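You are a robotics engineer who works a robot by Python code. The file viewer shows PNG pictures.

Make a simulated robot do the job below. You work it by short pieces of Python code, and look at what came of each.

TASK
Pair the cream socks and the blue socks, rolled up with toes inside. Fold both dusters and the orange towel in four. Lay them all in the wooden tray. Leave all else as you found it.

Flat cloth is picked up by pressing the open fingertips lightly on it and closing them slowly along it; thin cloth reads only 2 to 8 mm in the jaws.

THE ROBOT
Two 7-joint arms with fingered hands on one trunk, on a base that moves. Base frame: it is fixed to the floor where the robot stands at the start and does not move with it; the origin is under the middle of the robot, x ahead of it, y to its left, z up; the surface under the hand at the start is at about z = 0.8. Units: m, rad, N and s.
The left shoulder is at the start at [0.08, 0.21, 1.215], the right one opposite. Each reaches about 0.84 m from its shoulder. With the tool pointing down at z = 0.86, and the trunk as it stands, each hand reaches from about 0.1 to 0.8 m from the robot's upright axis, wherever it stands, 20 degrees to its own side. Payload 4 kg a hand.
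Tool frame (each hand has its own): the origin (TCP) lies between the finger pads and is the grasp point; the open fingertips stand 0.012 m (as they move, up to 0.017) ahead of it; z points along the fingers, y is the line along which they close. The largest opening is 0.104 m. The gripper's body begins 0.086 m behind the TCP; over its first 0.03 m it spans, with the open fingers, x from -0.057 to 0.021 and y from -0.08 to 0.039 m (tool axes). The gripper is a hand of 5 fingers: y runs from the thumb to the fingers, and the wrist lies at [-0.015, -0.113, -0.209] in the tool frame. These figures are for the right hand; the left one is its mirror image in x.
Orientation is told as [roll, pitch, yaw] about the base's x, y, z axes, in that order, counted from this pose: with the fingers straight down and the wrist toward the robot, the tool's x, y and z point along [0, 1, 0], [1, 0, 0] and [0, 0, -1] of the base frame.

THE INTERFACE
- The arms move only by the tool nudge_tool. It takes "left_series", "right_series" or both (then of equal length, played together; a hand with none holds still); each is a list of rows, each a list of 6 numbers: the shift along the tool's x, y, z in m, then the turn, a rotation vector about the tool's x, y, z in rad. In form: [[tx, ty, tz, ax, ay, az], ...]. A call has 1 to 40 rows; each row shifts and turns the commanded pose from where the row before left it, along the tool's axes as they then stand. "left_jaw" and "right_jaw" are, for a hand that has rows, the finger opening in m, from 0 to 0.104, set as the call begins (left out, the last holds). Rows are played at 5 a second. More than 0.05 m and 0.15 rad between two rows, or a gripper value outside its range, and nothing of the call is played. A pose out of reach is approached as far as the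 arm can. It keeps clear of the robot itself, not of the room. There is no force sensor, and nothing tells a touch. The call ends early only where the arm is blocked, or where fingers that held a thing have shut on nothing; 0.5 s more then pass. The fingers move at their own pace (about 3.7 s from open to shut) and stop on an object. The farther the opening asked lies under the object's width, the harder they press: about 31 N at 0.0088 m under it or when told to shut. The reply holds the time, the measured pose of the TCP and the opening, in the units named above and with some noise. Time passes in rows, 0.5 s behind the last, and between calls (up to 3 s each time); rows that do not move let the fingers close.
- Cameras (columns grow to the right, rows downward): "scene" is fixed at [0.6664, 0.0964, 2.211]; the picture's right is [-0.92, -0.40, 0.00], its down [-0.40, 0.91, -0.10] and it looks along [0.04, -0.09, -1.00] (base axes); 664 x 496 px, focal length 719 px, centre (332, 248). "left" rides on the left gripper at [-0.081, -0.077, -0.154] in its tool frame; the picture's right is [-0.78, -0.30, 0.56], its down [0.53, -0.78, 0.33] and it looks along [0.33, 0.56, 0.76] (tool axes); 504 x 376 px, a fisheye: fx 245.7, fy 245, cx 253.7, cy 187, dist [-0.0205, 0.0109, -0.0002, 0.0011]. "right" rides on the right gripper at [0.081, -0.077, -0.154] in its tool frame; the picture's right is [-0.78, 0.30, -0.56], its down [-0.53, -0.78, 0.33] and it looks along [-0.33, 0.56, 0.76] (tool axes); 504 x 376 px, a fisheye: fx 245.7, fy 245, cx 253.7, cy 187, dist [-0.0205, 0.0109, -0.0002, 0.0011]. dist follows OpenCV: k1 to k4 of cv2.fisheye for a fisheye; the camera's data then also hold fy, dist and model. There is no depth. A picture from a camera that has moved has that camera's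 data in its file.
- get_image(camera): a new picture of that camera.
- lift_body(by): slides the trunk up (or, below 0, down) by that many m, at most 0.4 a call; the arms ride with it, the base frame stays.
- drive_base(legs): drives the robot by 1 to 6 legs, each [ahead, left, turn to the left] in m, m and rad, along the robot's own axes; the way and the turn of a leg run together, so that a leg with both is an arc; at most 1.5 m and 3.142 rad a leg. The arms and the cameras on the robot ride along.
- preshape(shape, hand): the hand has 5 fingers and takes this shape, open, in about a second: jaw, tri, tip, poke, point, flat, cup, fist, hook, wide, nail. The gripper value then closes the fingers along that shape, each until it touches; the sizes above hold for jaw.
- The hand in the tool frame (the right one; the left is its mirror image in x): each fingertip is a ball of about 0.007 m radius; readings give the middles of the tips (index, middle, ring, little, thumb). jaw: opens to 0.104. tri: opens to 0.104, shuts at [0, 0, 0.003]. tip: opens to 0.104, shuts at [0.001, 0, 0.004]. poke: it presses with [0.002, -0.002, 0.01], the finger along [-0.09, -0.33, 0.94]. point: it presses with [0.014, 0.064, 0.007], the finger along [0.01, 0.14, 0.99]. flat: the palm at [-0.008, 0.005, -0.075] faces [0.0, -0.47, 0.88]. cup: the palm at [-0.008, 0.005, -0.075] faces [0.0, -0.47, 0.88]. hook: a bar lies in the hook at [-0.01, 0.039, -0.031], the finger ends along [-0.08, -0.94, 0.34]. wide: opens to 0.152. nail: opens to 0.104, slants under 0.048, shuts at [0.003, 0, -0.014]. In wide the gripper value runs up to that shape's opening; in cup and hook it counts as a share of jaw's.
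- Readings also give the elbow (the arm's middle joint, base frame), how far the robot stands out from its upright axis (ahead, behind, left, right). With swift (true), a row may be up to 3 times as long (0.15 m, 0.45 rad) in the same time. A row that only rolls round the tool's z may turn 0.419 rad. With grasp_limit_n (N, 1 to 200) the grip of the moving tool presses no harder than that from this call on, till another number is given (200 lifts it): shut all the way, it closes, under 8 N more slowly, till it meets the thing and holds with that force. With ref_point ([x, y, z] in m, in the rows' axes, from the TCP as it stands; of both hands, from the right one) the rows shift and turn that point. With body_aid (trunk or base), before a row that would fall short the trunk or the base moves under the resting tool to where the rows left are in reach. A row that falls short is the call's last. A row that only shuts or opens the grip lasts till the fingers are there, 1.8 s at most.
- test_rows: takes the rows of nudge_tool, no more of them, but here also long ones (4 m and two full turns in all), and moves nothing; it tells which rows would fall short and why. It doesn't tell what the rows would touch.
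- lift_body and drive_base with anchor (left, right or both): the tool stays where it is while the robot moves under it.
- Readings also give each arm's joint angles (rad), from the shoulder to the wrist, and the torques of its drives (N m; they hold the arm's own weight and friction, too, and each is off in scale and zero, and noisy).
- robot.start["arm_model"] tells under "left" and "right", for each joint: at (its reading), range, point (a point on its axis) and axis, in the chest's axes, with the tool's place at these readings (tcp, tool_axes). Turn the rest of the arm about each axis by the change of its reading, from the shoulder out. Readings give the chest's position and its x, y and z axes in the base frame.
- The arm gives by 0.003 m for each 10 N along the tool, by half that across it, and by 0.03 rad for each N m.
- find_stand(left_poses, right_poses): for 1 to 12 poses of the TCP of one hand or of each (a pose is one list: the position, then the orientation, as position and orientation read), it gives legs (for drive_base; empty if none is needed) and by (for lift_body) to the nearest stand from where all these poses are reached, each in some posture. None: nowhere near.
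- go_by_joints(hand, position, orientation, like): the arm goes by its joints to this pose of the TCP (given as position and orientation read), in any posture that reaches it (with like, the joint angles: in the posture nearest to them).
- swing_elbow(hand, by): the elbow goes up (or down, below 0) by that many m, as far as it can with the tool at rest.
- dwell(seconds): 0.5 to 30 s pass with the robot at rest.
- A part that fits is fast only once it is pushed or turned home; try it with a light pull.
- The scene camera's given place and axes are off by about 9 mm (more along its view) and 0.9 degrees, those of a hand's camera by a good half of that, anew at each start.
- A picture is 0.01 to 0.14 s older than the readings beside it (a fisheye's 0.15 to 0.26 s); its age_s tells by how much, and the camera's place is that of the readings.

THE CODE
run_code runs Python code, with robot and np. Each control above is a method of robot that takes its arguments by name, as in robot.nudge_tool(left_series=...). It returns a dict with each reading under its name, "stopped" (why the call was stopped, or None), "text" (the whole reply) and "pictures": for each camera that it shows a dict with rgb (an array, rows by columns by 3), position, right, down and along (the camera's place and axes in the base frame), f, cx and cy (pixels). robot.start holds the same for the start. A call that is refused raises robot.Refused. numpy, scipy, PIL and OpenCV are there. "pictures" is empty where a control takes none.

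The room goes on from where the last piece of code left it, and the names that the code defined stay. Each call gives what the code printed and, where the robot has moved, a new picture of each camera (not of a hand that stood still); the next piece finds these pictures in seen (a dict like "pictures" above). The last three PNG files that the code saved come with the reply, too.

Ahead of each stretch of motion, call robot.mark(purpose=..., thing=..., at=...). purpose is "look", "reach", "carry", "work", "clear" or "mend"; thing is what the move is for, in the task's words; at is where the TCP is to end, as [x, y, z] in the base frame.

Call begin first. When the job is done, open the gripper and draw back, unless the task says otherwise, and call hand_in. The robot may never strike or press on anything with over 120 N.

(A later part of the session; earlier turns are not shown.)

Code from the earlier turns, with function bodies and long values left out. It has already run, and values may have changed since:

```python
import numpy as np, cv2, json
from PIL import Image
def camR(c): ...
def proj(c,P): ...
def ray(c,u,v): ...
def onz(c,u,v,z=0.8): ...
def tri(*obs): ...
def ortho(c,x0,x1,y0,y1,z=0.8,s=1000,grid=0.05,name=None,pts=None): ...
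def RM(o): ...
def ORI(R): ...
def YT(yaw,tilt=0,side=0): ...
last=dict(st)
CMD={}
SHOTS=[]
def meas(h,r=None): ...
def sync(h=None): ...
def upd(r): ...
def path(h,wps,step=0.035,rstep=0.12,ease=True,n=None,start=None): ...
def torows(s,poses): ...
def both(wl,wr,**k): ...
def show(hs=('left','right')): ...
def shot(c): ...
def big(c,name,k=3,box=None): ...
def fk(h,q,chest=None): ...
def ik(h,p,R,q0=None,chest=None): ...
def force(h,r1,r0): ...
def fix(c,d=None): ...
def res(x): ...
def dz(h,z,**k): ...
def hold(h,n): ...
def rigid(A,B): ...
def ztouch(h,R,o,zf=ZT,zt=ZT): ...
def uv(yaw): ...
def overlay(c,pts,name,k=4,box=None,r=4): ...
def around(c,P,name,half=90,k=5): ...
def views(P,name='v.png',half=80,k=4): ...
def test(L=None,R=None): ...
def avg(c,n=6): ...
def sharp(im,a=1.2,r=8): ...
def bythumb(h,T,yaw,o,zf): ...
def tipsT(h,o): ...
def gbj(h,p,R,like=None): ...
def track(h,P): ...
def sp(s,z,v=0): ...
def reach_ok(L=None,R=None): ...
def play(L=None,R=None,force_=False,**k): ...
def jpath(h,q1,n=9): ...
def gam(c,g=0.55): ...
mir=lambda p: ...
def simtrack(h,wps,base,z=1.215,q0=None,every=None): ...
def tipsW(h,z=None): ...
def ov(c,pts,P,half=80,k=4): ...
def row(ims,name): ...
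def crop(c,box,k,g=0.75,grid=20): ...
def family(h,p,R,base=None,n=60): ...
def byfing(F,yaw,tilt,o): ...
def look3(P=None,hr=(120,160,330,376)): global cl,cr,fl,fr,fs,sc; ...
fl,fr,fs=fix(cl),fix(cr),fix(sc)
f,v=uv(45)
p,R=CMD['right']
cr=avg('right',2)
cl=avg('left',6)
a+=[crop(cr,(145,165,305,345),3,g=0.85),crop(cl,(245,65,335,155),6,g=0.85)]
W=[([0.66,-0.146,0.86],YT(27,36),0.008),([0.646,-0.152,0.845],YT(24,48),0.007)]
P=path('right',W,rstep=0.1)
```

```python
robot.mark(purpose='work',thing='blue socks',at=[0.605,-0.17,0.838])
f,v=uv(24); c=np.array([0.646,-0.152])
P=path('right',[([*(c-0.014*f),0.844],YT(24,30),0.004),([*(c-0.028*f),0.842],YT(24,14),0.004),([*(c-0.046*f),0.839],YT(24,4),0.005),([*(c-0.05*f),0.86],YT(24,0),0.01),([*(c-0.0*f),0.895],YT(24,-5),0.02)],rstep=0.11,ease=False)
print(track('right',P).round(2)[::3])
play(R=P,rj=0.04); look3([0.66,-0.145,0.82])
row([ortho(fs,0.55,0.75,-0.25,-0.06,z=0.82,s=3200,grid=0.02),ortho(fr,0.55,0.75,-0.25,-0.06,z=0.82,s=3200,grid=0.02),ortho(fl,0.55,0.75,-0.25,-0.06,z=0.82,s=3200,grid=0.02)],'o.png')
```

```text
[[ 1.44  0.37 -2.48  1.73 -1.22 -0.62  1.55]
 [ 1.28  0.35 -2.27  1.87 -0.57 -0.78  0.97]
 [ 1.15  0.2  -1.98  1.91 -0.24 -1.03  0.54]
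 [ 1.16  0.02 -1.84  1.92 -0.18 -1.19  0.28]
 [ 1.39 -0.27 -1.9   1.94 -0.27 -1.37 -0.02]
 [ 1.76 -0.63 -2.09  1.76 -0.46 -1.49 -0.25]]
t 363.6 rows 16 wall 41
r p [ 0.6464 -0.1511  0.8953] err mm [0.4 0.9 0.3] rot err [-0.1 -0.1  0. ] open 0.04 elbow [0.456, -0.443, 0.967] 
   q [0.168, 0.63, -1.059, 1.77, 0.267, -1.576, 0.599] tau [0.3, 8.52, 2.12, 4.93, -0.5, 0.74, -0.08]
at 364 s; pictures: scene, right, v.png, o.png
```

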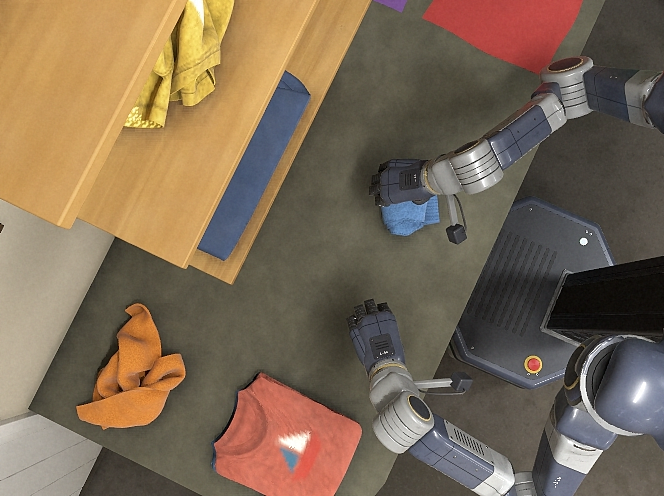

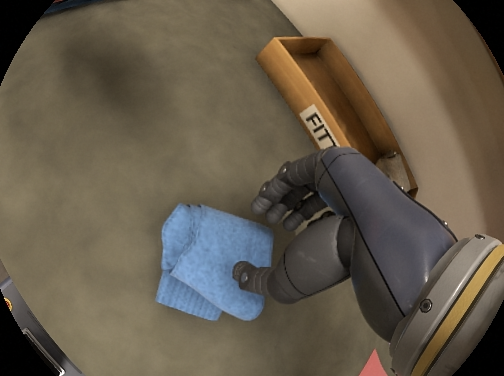

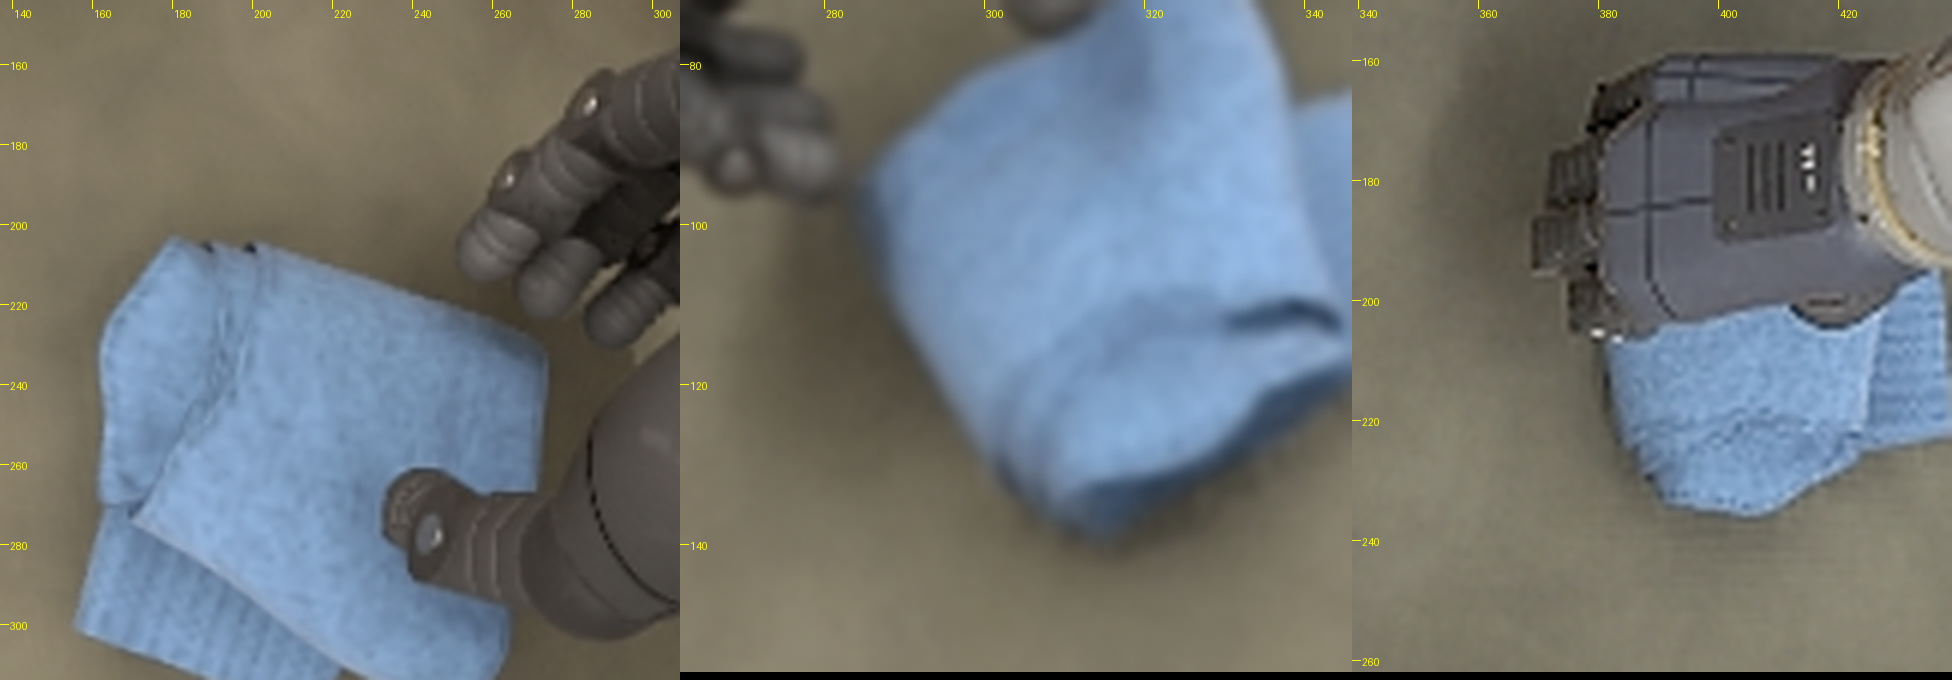

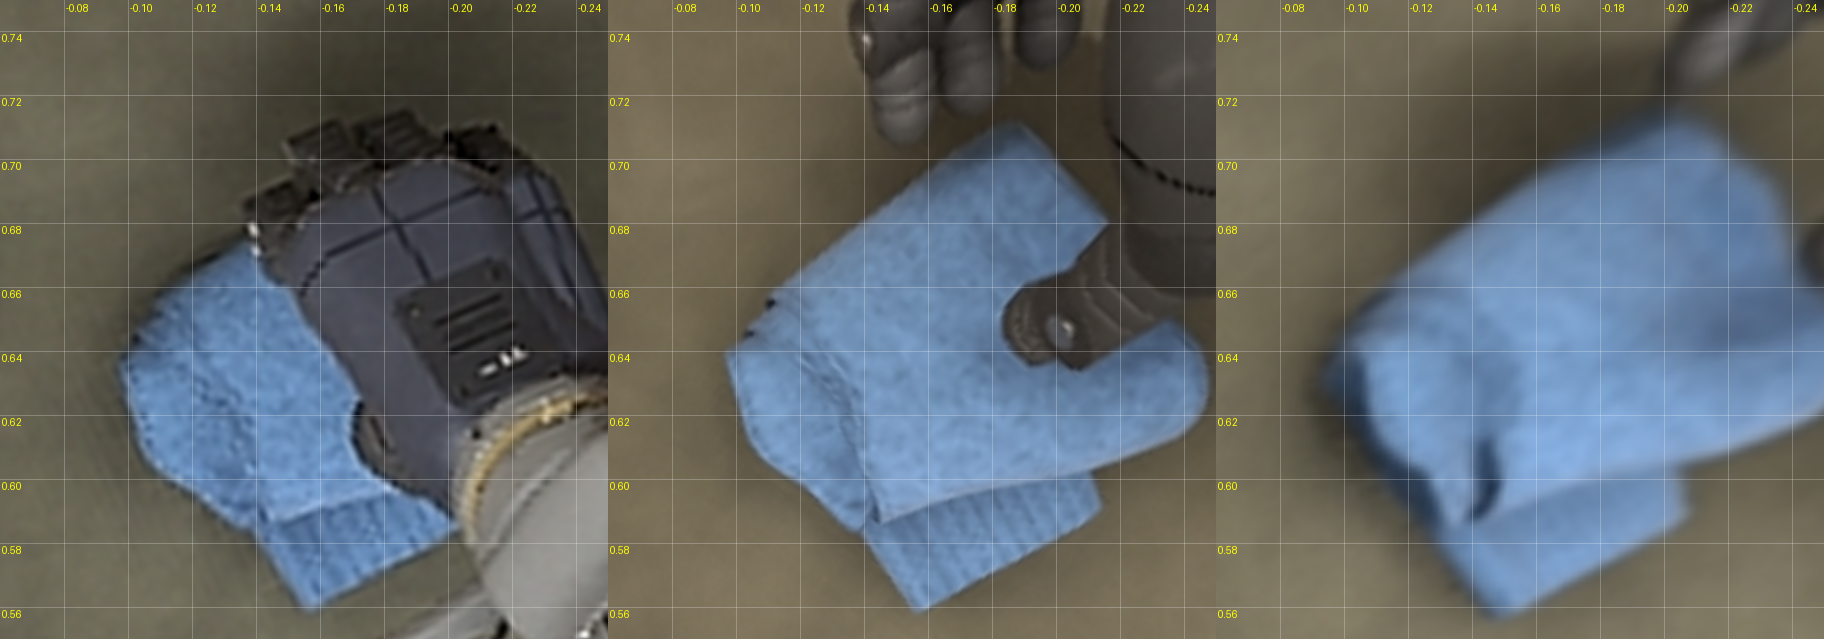

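```python
robot.mark(purpose='reach',thing='rolled blue socks',at=[0.665,-0.157,0.821])
f,v=uv(32)
W=[(*byfing([0.697,-0.136,0.858],32,-14,0.058),0.018),(*byfing([0.697,-0.136,0.8085],32,-13,0.058),0.01)]
P=path('right',W,ease=False)
play(R=P,rj=0.059,quiet=True); print(tipsW('right').round(4)); show(['right'])
cr=avg('right',2); a=[crop(cr,(125,165,325,365),3,g=0.85)]
p,R=CMD['right']; P=path('right',[([*(p[:2]-0.02*f),p[2]],YT(30,-13))],n=10,ease=False); P=P+[P[-1]]*2
play(R=P,rj=0.004,grasp_limit_n=8); print(last['right_fingertips'])
cr=avg('right',2); cl=avg('left',6); a+=[crop(cr,(125,165,325,365),3,g=0.85),crop(cl,(265,55,365,155),6,g=0.85)]; row(a,'v.png')
```

```text
[[ 0.6945 -0.1295  0.8083]
 [ 0.7041 -0.1444  0.8086]
 [ 0.7138 -0.1565  0.8126]
 [ 0.7265 -0.1665  0.8236]
 [ 0.6364 -0.1731  0.8272]]
r p [ 0.6689 -0.153   0.8211] err mm [0.9 1.1 0.6] rot err [-0.3  0.2  0.1] open 0.0583 elbow [0.46, -0.439, 0.969] 
   q [0.143, 0.642, -1.042, 1.47, 0.405, -1.407, 0.372] tau [-0.57, 9.63, 2.17, 4.78, -0.33, 0.47, -0.03]
t 368.8 rows 12 wall 35
r p [ 0.6525 -0.163   0.8231] err mm [1.4 1.7 2.6] rot err [0.2 0.1 0.1] open 0.0076 elbow [0.445, -0.448, 0.961] 
   q [0.208, 0.592, -1.082, 1.557, 0.368, -1.436, 0.408] tau [-0.5, 7.87, 0.98, 3.61, -0.09, -0.03, -0.1]
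[[0.0075, 0.0074, 0.0034], [-0.0106, 0.0071, 0.0045], [-0.0284, 0.0026, 0.0009], [-0.0429, 0.0026, -0.0119], [0.0003, -0.022, 0.0037]]
at 369 s; pictures: scene, right, v.png
```

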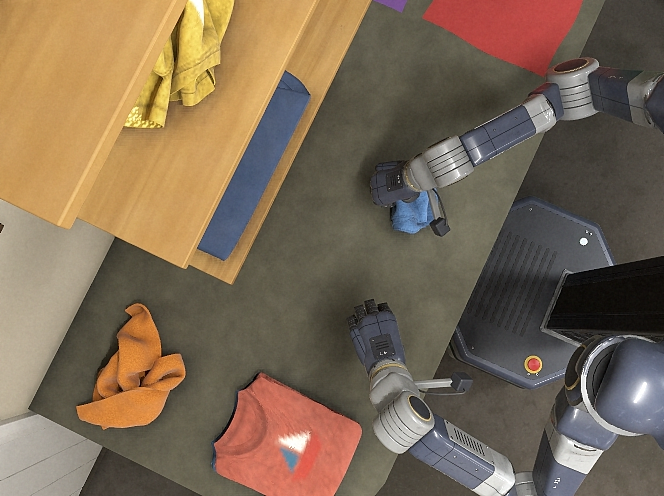

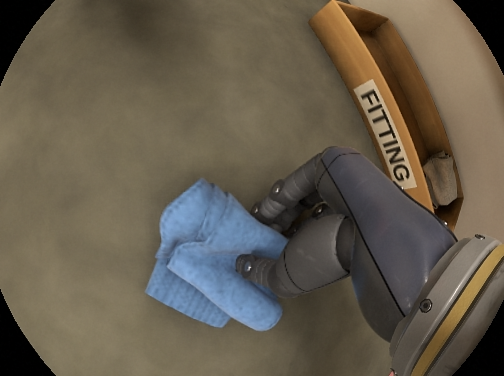

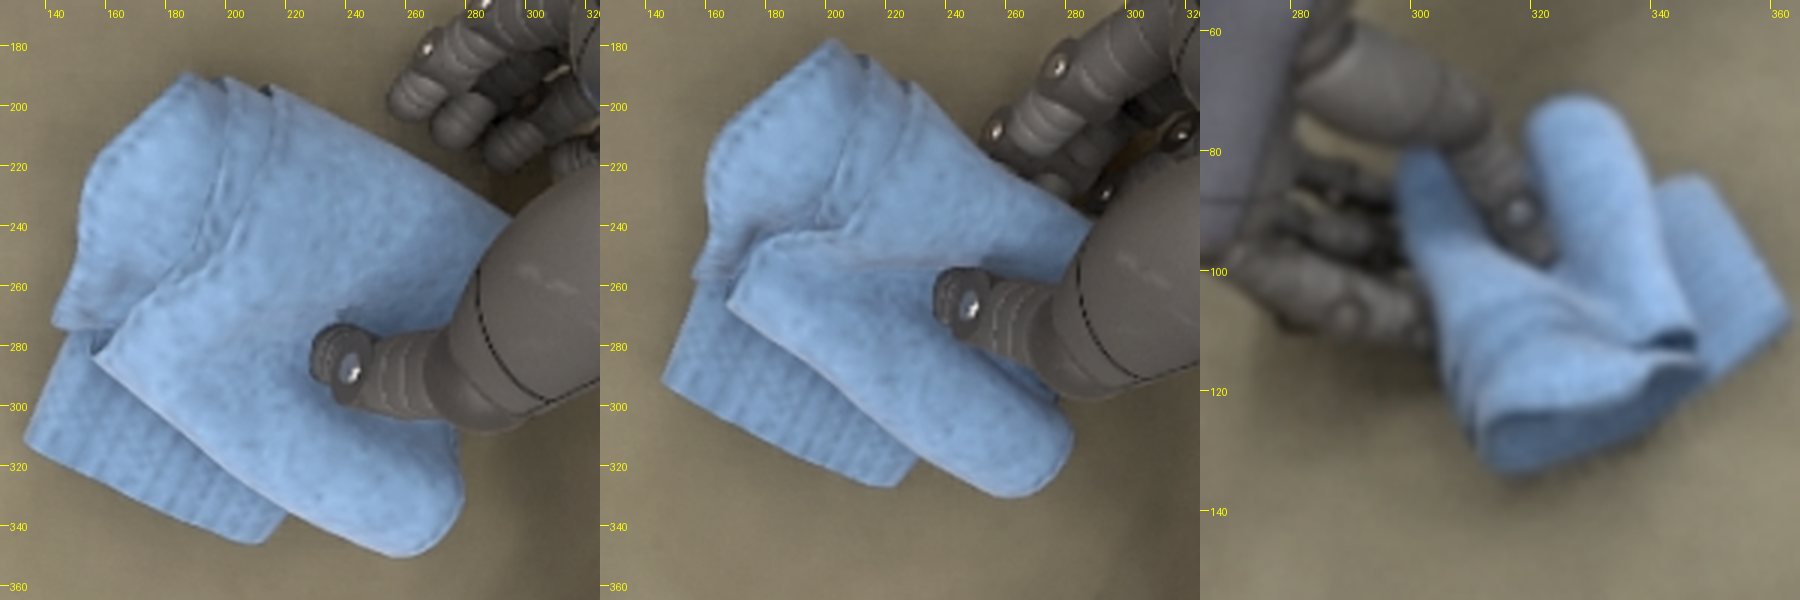

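```python
robot.mark(purpose='carry',thing='rolled blue socks',at=[0.76,-0.26,0.955])
W=[([0.648,-0.166,0.86],YT(28,2),0.012),([0.67,-0.185,0.92],YT(18,20),0.022),([0.76,-0.26,0.955],YT(2,30),0.03)]
P=path('right',W,rstep=0.11); print(len(P),track('right',P).round(2)[::3]); play(R=P)
cr=avg('right',3); cl=avg('left',6); sc=avg('scene',3)
row([crop(cr,(125,165,345,376),4,g=0.85),crop(cl,(190,0,290,100),8,g=0.85)],'v.png')
```

```text
13 [[ 0.23  0.57 -1.09  1.58  0.34 -1.42  0.41]
 [ 0.36  0.43 -1.16  1.78  0.16 -1.34  0.41]
 [ 0.48  0.26 -1.2   1.97 -0.14 -1.22  0.46]
 [ 0.49  0.26 -1.16  1.98 -0.33 -1.15  0.59]
 [ 0.5   0.35 -1.08  1.88 -0.37 -1.08  0.69]]
t 372.9 rows 13 wall 46
r p [ 0.761  -0.2589  0.9552] err mm [1.  1.1 0.2] rot err [-0.1 -0.1 -0.1] open 0.0 elbow [0.367, -0.46, 0.93] 
   q [0.513, 0.353, -1.1, 1.89, -0.375, -1.089, 0.702] tau [-0.57, 6.72, 1.11, 6.67, -0.87, 1.05, -0.04]
at 374 s; pictures: scene, right, v.png
```

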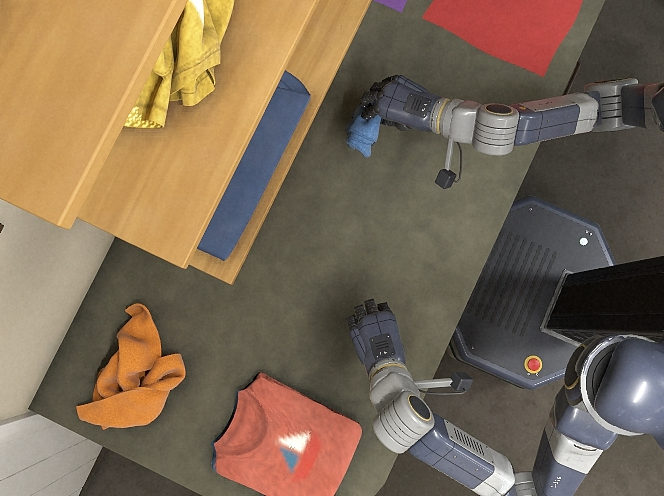

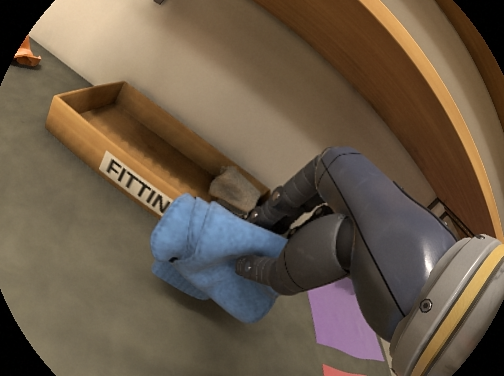

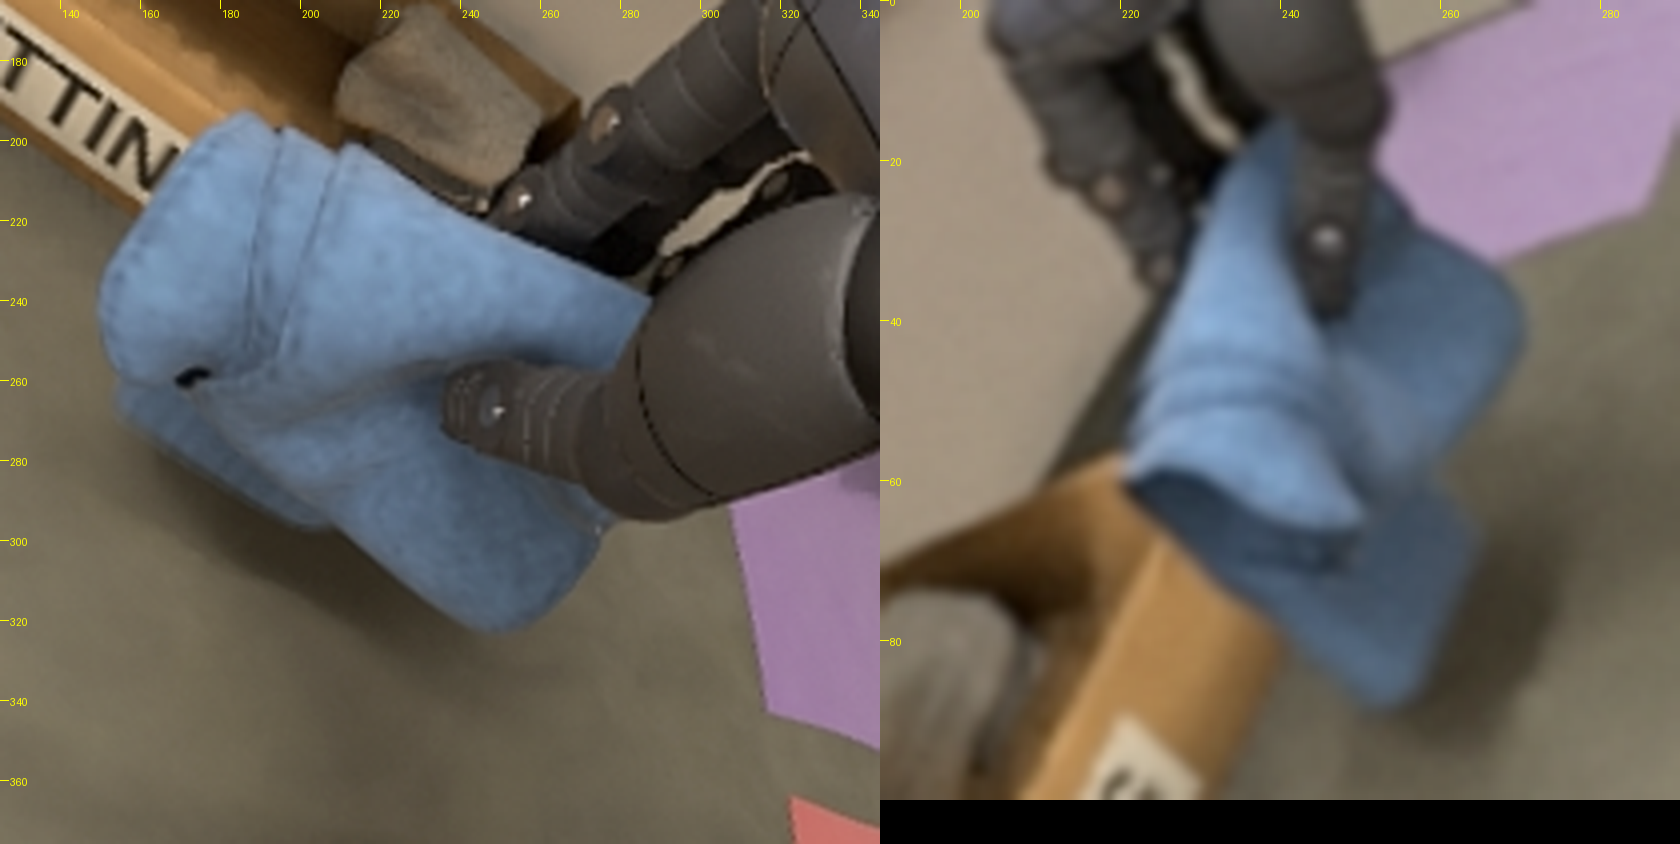

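```python
robot.mark(purpose='carry',thing='rolled blue socks',at=[0.966,-0.299,0.853])
W=[([0.86,-0.295,0.958],YT(-1,31),0.03),([0.935,-0.299,0.945],YT(-2,28),0.025),([0.955,-0.299,0.905],YT(-2,22),0.015),([0.976,-0.299,0.873],YT(-2,20),0.012),([0.967,-0.299,0.853],YT(-2,28),0.008)]
P=path('right',W,rstep=0.1); tr=track('right',P); print(len(P),tr.round(2)[::4],[fk('right',q)[2][5].round(3) for q in tr[::3]]); play(R=P)
cr=avg('right',3); cl=avg('left',8)
row([crop(cr,(105,135,345,376),4,g=0.65),crop(cl,(150,20,250,120),8,g=0.65)],'v.png')
```

```text
18 [[ 0.51  0.39 -1.08  1.86 -0.35 -1.08  0.71]
 [ 0.4   0.66 -0.96  1.51 -0.2  -0.95  0.79]
 [ 0.25  0.87 -0.89  1.1  -0.06 -0.83  0.81]
 [ 0.15  0.95 -0.87  0.8   0.03 -0.7   0.79]
 [ 0.15  0.86 -0.87  0.78 -0.25 -0.56  1.01]] [array([ 0.567, -0.286,  1.08 ]), array([ 0.64 , -0.306,  1.08 ]), array([ 0.722, -0.308,  1.079]), array([ 0.761, -0.307,  1.063]), array([ 0.791, -0.308,  1.039]), array([ 0.782, -0.307,  1.002])]
t 377.9 rows 18 wall 64
r p [ 0.9681 -0.2966  0.8532] err mm [1.1 2.4 0.2] rot err [ 0.1 -0.   0. ] open 0.0 elbow [0.501, -0.445, 1.004] 
   q [0.154, 0.834, -0.869, 0.813, -0.305, -0.557, 1.047] tau [-0.41, 15.22, 2.08, 5.71, -0.6, 0.64, -0.06]
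at 378 s; pictures: scene, right, v.png
```

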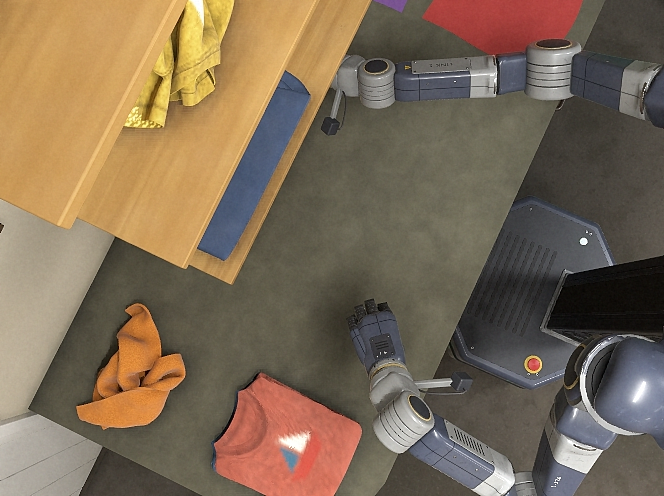

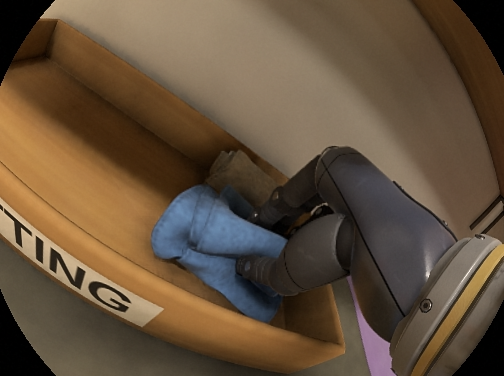

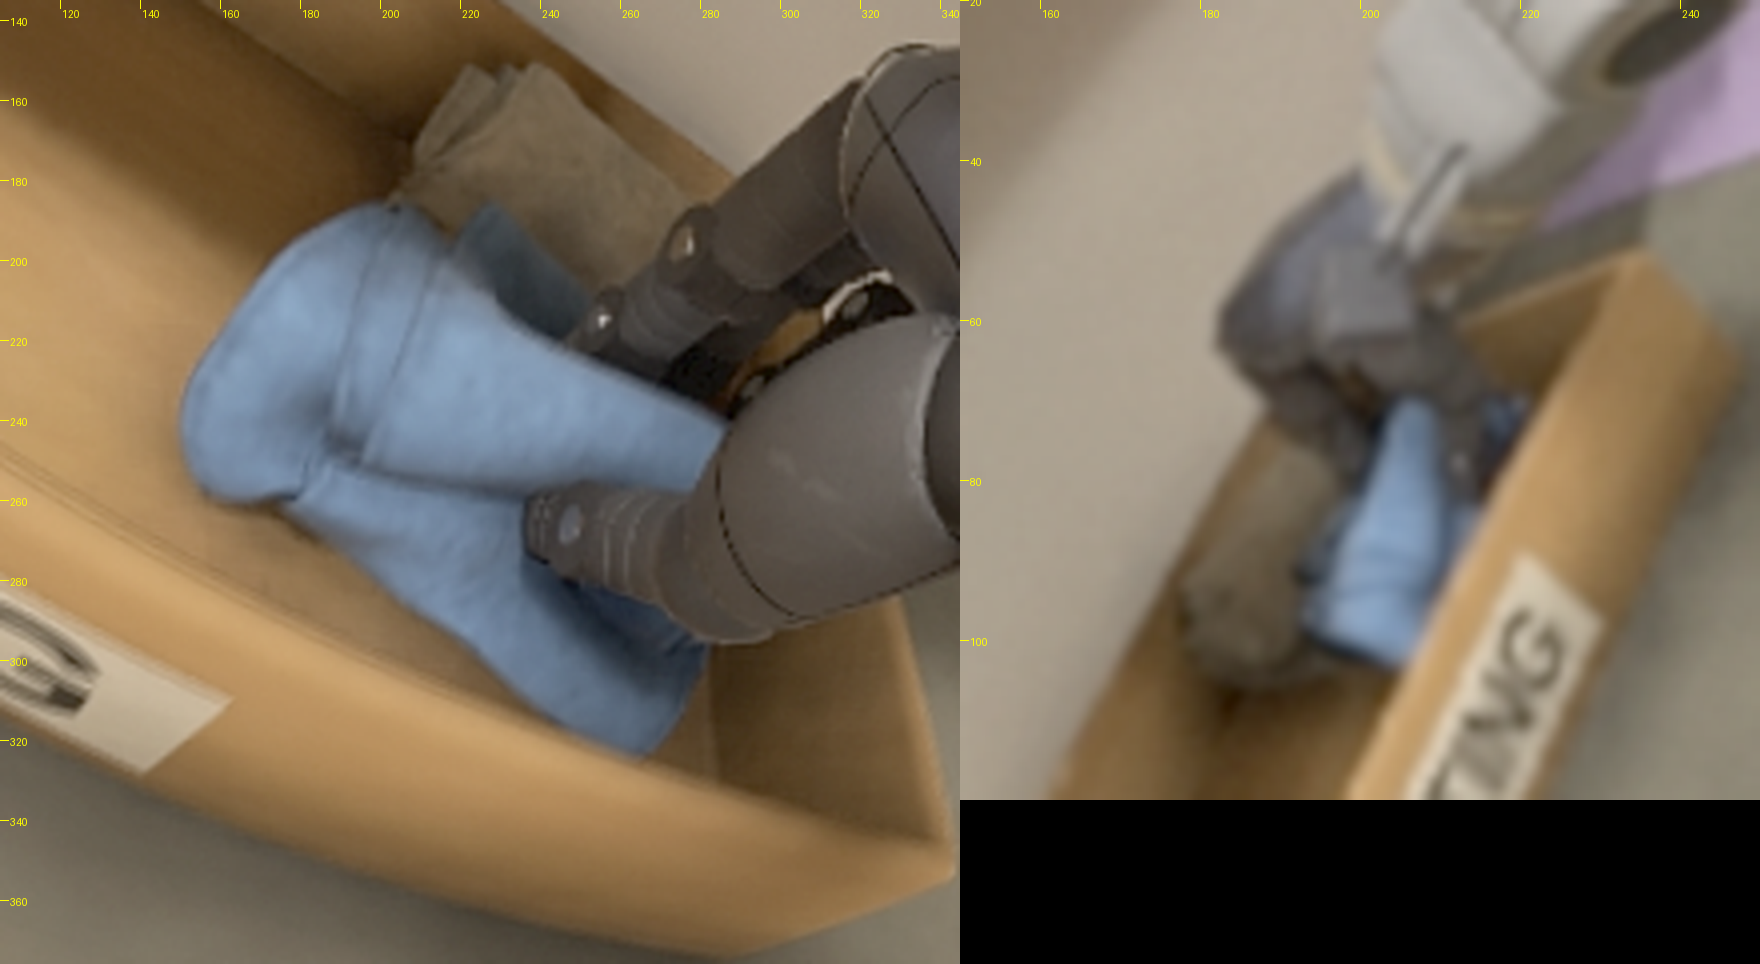

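```python
cr=avg('right',10); cl=avg('left',16); fr,fl=fix(cr),fix(cl)
print(tri((fr,228,186),(fl,192,92)))
row([crop(cr,(195,165,275,245),11,g=0.45,grid=10),crop(cl,(175,65,225,115),17,g=0.5,grid=10)],'v.png')
```

```text
(array([ 1.01228172, -0.26812981,  0.85342908]), [array([ 0.3, -0.8]), array([0.3, 0.1])])
at 380 s; pictures: v.png
```

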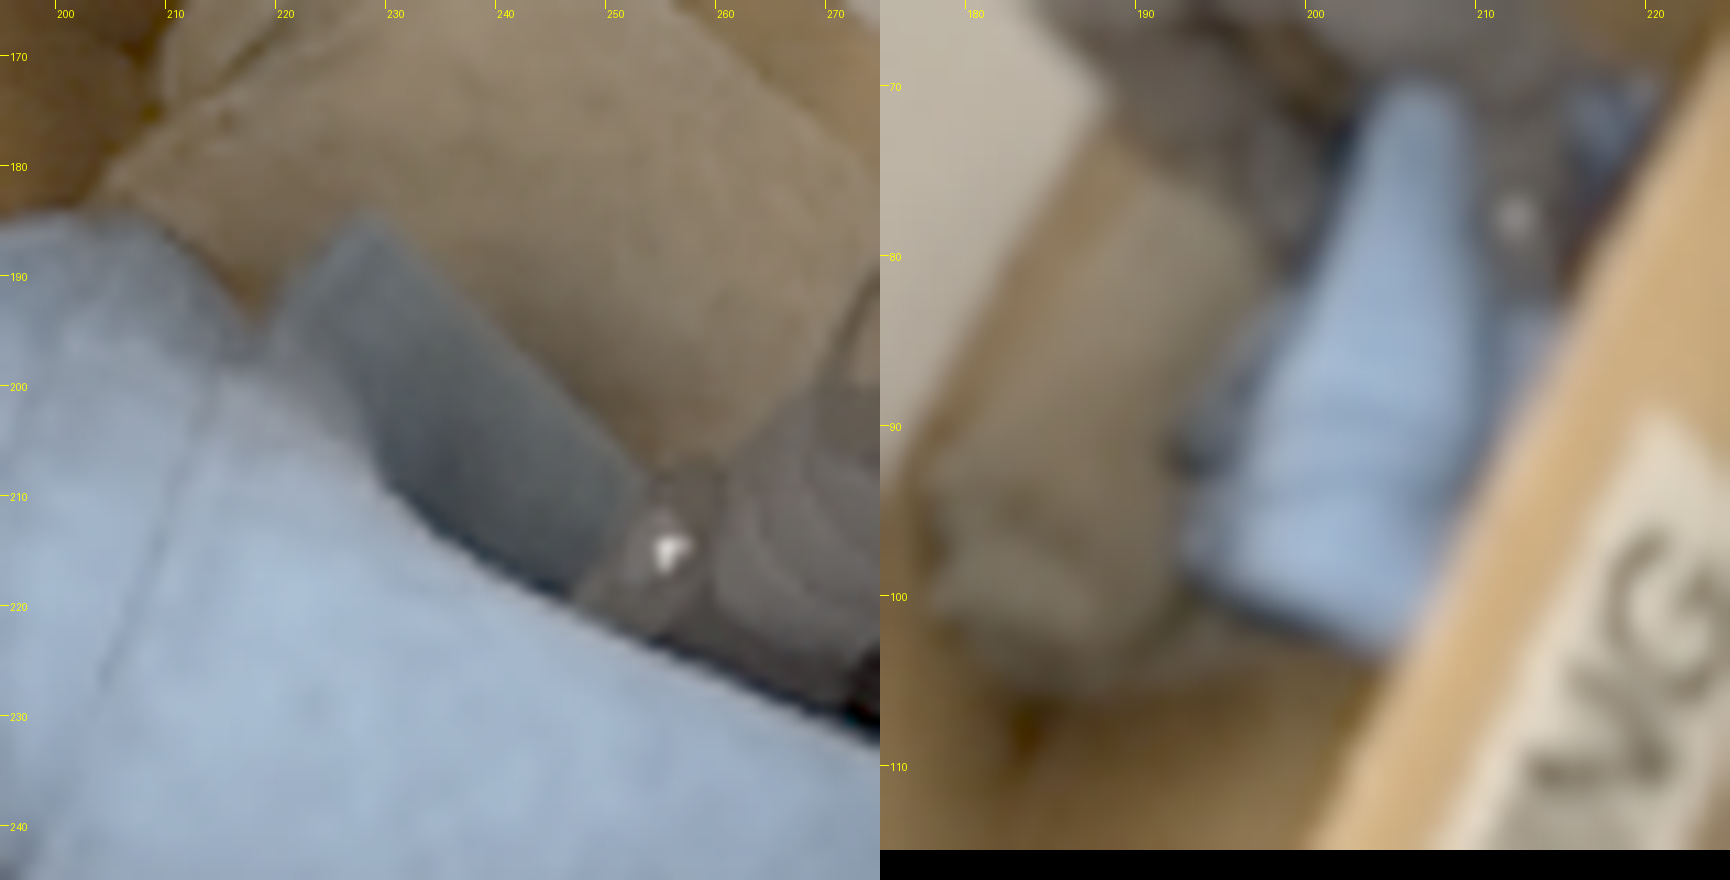

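```python
robot.mark(purpose='clear',thing='rolled blue socks',at=[0.93,-0.27,0.95])
P=path('right',[([0.973,-0.299,0.851],YT(-2,24),0.0016),([0.974,-0.299,0.862],YT(-2,20),0.003),([0.968,-0.297,0.90],YT(-2,22),0.012),([0.925,-0.28,0.945],YT(-2,28),0.025)],ease=False)
print(len(P)); play(R=P,rj=0.045)
cr=avg('right',6); cl=avg('left',12)
row([crop(cr,(150,170,310,340),6,g=0.6),crop(cl,(165,50,245,130),11,g=0.6)],'v.png')
```

```text
14
t 382.9 rows 14 wall 40
r p [ 0.9259 -0.2782  0.9451] err mm [0.9 1.8 0.1] rot err [-0.  -0.1 -0. ] open 0.0457 elbow [0.493, -0.464, 1.002] 
   q [0.248, 0.822, -0.904, 1.227, -0.154, -0.894, 0.864] tau [-1.02, 14.7, 2.67, 5.63, -0.74, 0.94, -0.1]
at 383 s; pictures: scene, right, v.png
```

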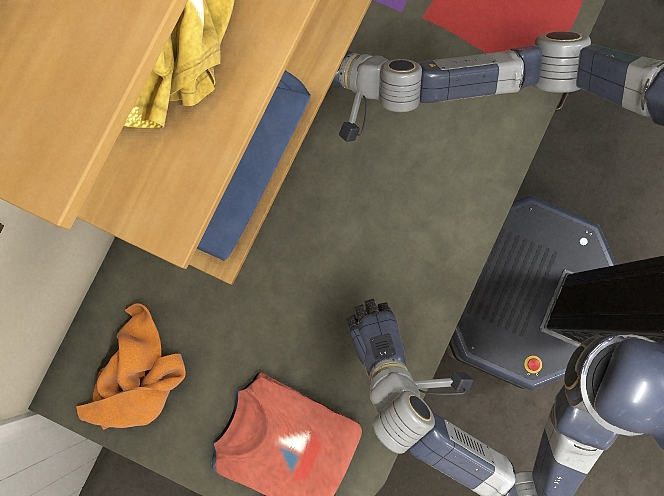

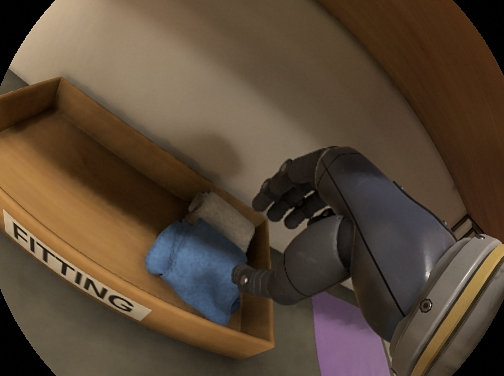

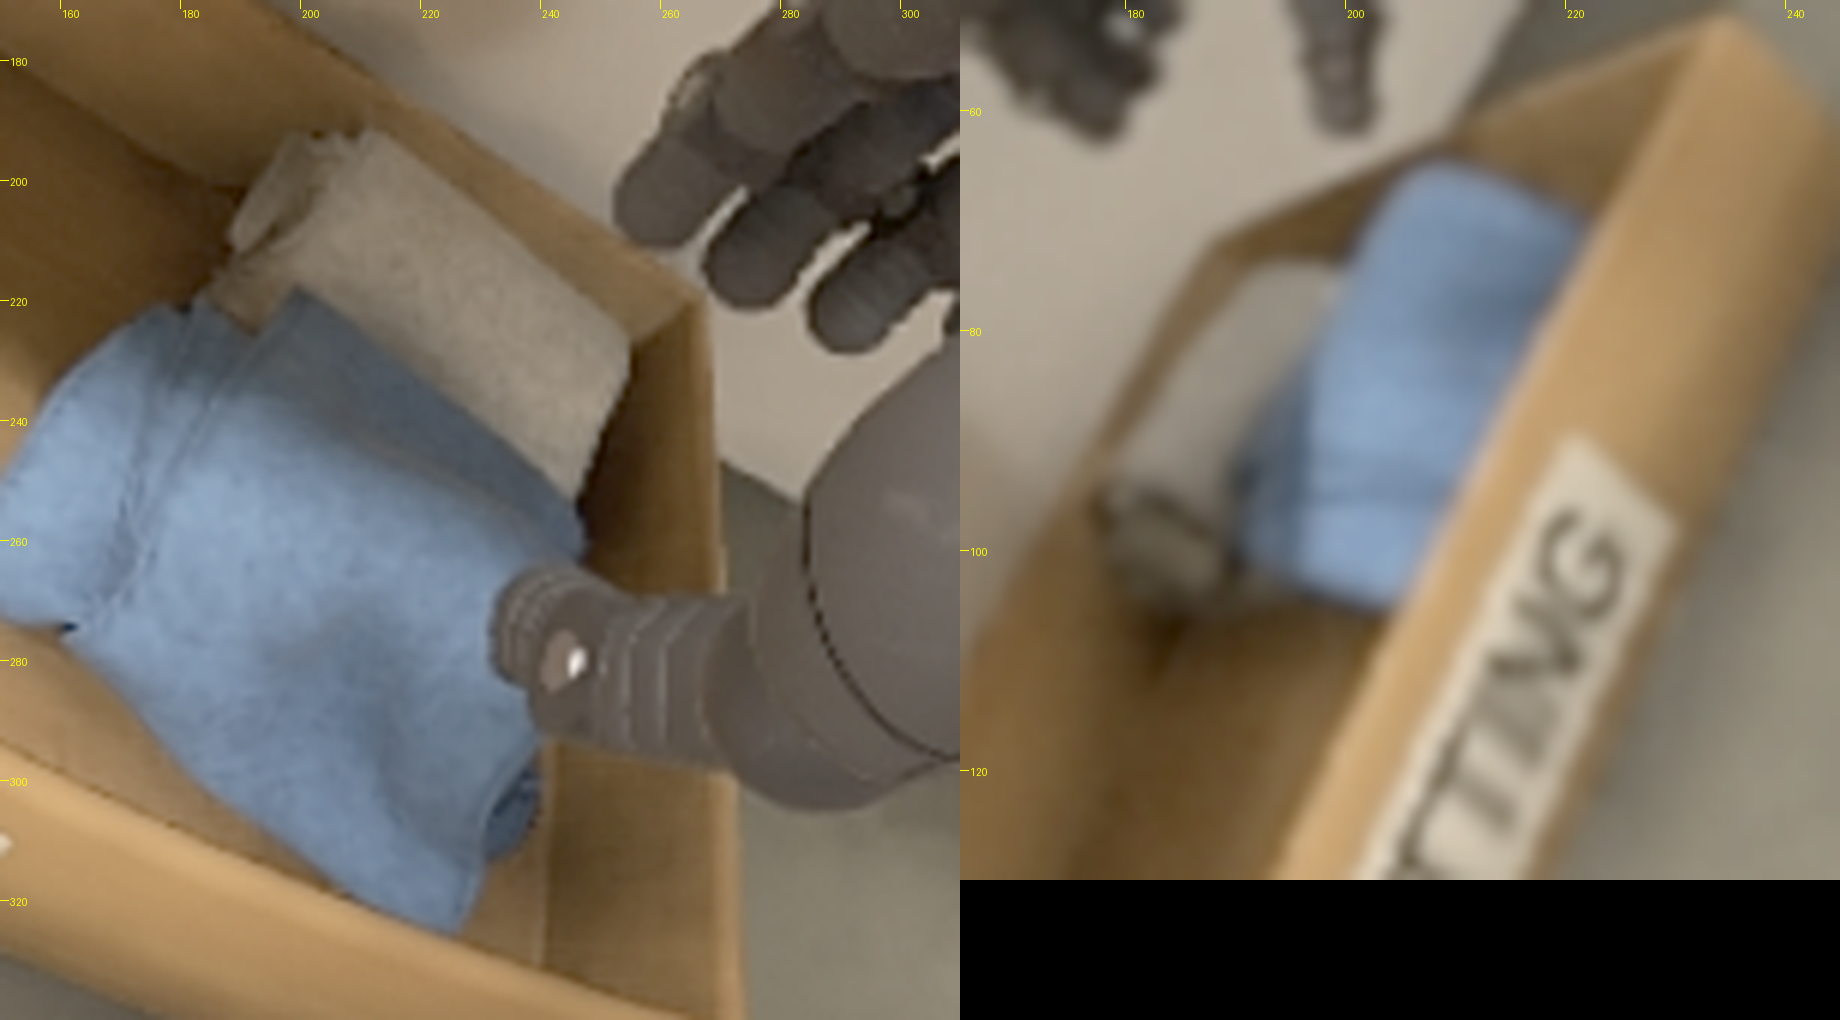

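```python
fr,fl=fix(cr),fix(cl)
print('loop corner',tri((fr,199,218),(fl,189,94))); print('left tip',[onz(fr,146,264,z).round(3) for z in (0.83,0.85)],'front right',[onz(fr,226,325,z).round(3) for z in (0.82,0.835)])
sc=avg('scene',12); fs=fix(sc)
ortho(fs,0.84,1.10,0.19,0.51,z=0.82,s=4000,grid=0.02,name='o.png')
crop(sc,(60,290,200,440),7,g=1.0).save('a.png')
# earlier hand pictures that show the towel
P=np.array([0.97,0.35,0.83]); best=[]
for i,c in enumerate(SHOTS):
    if c['cam']=='scene': continue
    f_=fix(c); d=P-np.array(f_['position']); u,v=proj(f_,P)
    if d@np.array(f_['along'])>0 and 40<u<464 and 35<v<340: best.append((round(float(np.linalg.norm(d)),2),i,c['cam'],np.round(f_['position'],2).tolist(),int(u),int(v)))
for b in sorted(best)[:25]: print(b)
```

```text
loop corner (array([ 1.02448886, -0.26556252,  0.85323599]), [array([-0.1, -0.9]), array([ 0.4, -0.1])])
left tip [array([ 0.939, -0.227,  0.83 ]), array([ 0.925, -0.224,  0.85 ])] front right [array([ 0.912, -0.337,  0.82 ]), array([ 0.903, -0.327,  0.835])]
(0.38, 6, 'right', [0.71, 0.13, 1.0], 248, 42)
(0.43, 241, 'right', [0.71, 0.04, 0.99], 381, 38)
(0.44, 242, 'right', [0.71, 0.04, 0.99], 381, 37)
(0.46, 12, 'right', [0.7, 0.05, 1.05], 228, 41)
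(0.51, 224, 'right', [0.68, -0.03, 1.01], 288, 108)
(0.53, 62, 'left', [0.51, 0.29, 1.08], 133, 264)
(0.53, 65, 'left', [0.51, 0.29, 1.08], 133, 264)
(0.53, 68, 'left', [0.51, 0.29, 1.08], 133, 264)
(0.53, 69, 'left', [0.51, 0.29, 1.08], 133, 264)
(0.53, 72, 'left', [0.51, 0.29, 1.08], 133, 264)
(0.53, 75, 'left', [0.51, 0.29, 1.08], 133, 264)
(0.53, 78, 'left', [0.51, 0.29, 1.08], 133, 264)
(0.53, 81, 'left', [0.51, 0.29, 1.08], 133, 264)
(0.53, 84, 'left', [0.51, 0.29, 1.08], 133, 264)
(0.53, 87, 'left', [0.51, 0.29, 1.08], 133, 264)
(0.53, 90, 'left', [0.51, 0.29, 1.08], 133, 264)
(0.53, 93, 'left', [0.51, 0.29, 1.08], 133, 264)
(0.53, 94, 'left', [0.51, 0.29, 1.08], 133, 264)
(0.54, 145, 'right', [0.51, 0.07, 0.91], 88, 52)
(0.54, 230, 'right', [0.69, -0.07, 1.02], 325, 95)
(0.55, 132, 'left', [0.59, -0.02, 0.98], 80, 332)
(0.55, 244, 'right', [0.66, -0.08, 0.98], 281, 99)
(0.56, 4, 'left', [0.57, 0.14, 1.15], 205, 146)
(0.56, 53, 'left', [0.61, -0.05, 0.98], 69, 256)
(0.56, 129, 'left', [0.56, -0.02, 0.9], 80, 322)
at 383 s; pictures: o.png, a.png
```

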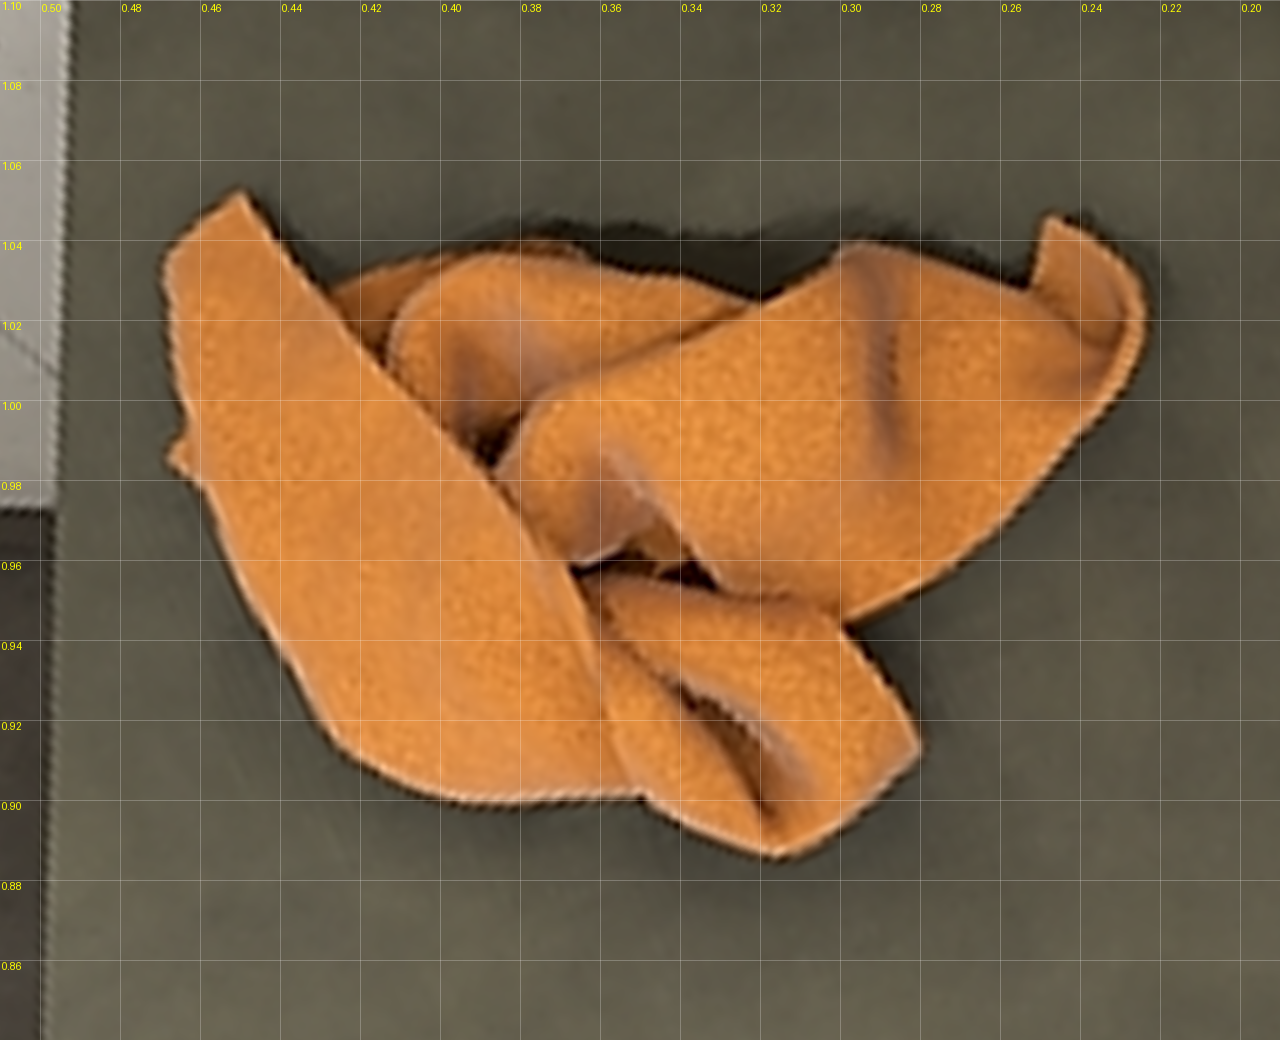

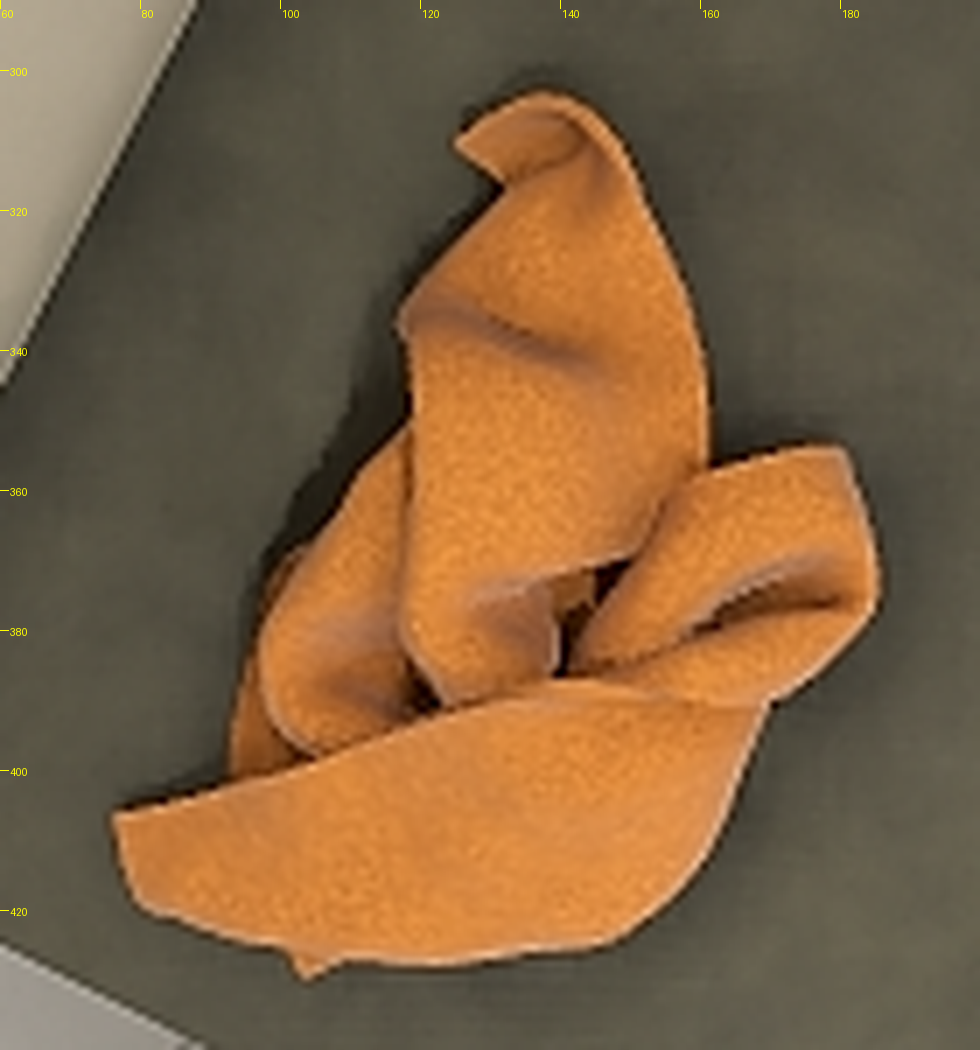

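```python
ims=[]
for i in (6,241,224,12,145,62):
    c=SHOTS[i]; u,v=proj(fix(c),P); h=55; u=int(np.clip(u,h+20,504-h-20)); v=int(np.clip(v,h,376-h))
    ims.append(crop(c,(u-h-20,v-h,u+h+20,v+h),4,g=1.0))
I=Image.new('RGB',(600*3,440*2))
for k,m in enumerate(ims): I.paste(m,(600*(k%3),440*(k//3)))
I.save('v.png')
```

```text
at 383 s; pictures: v.png
```

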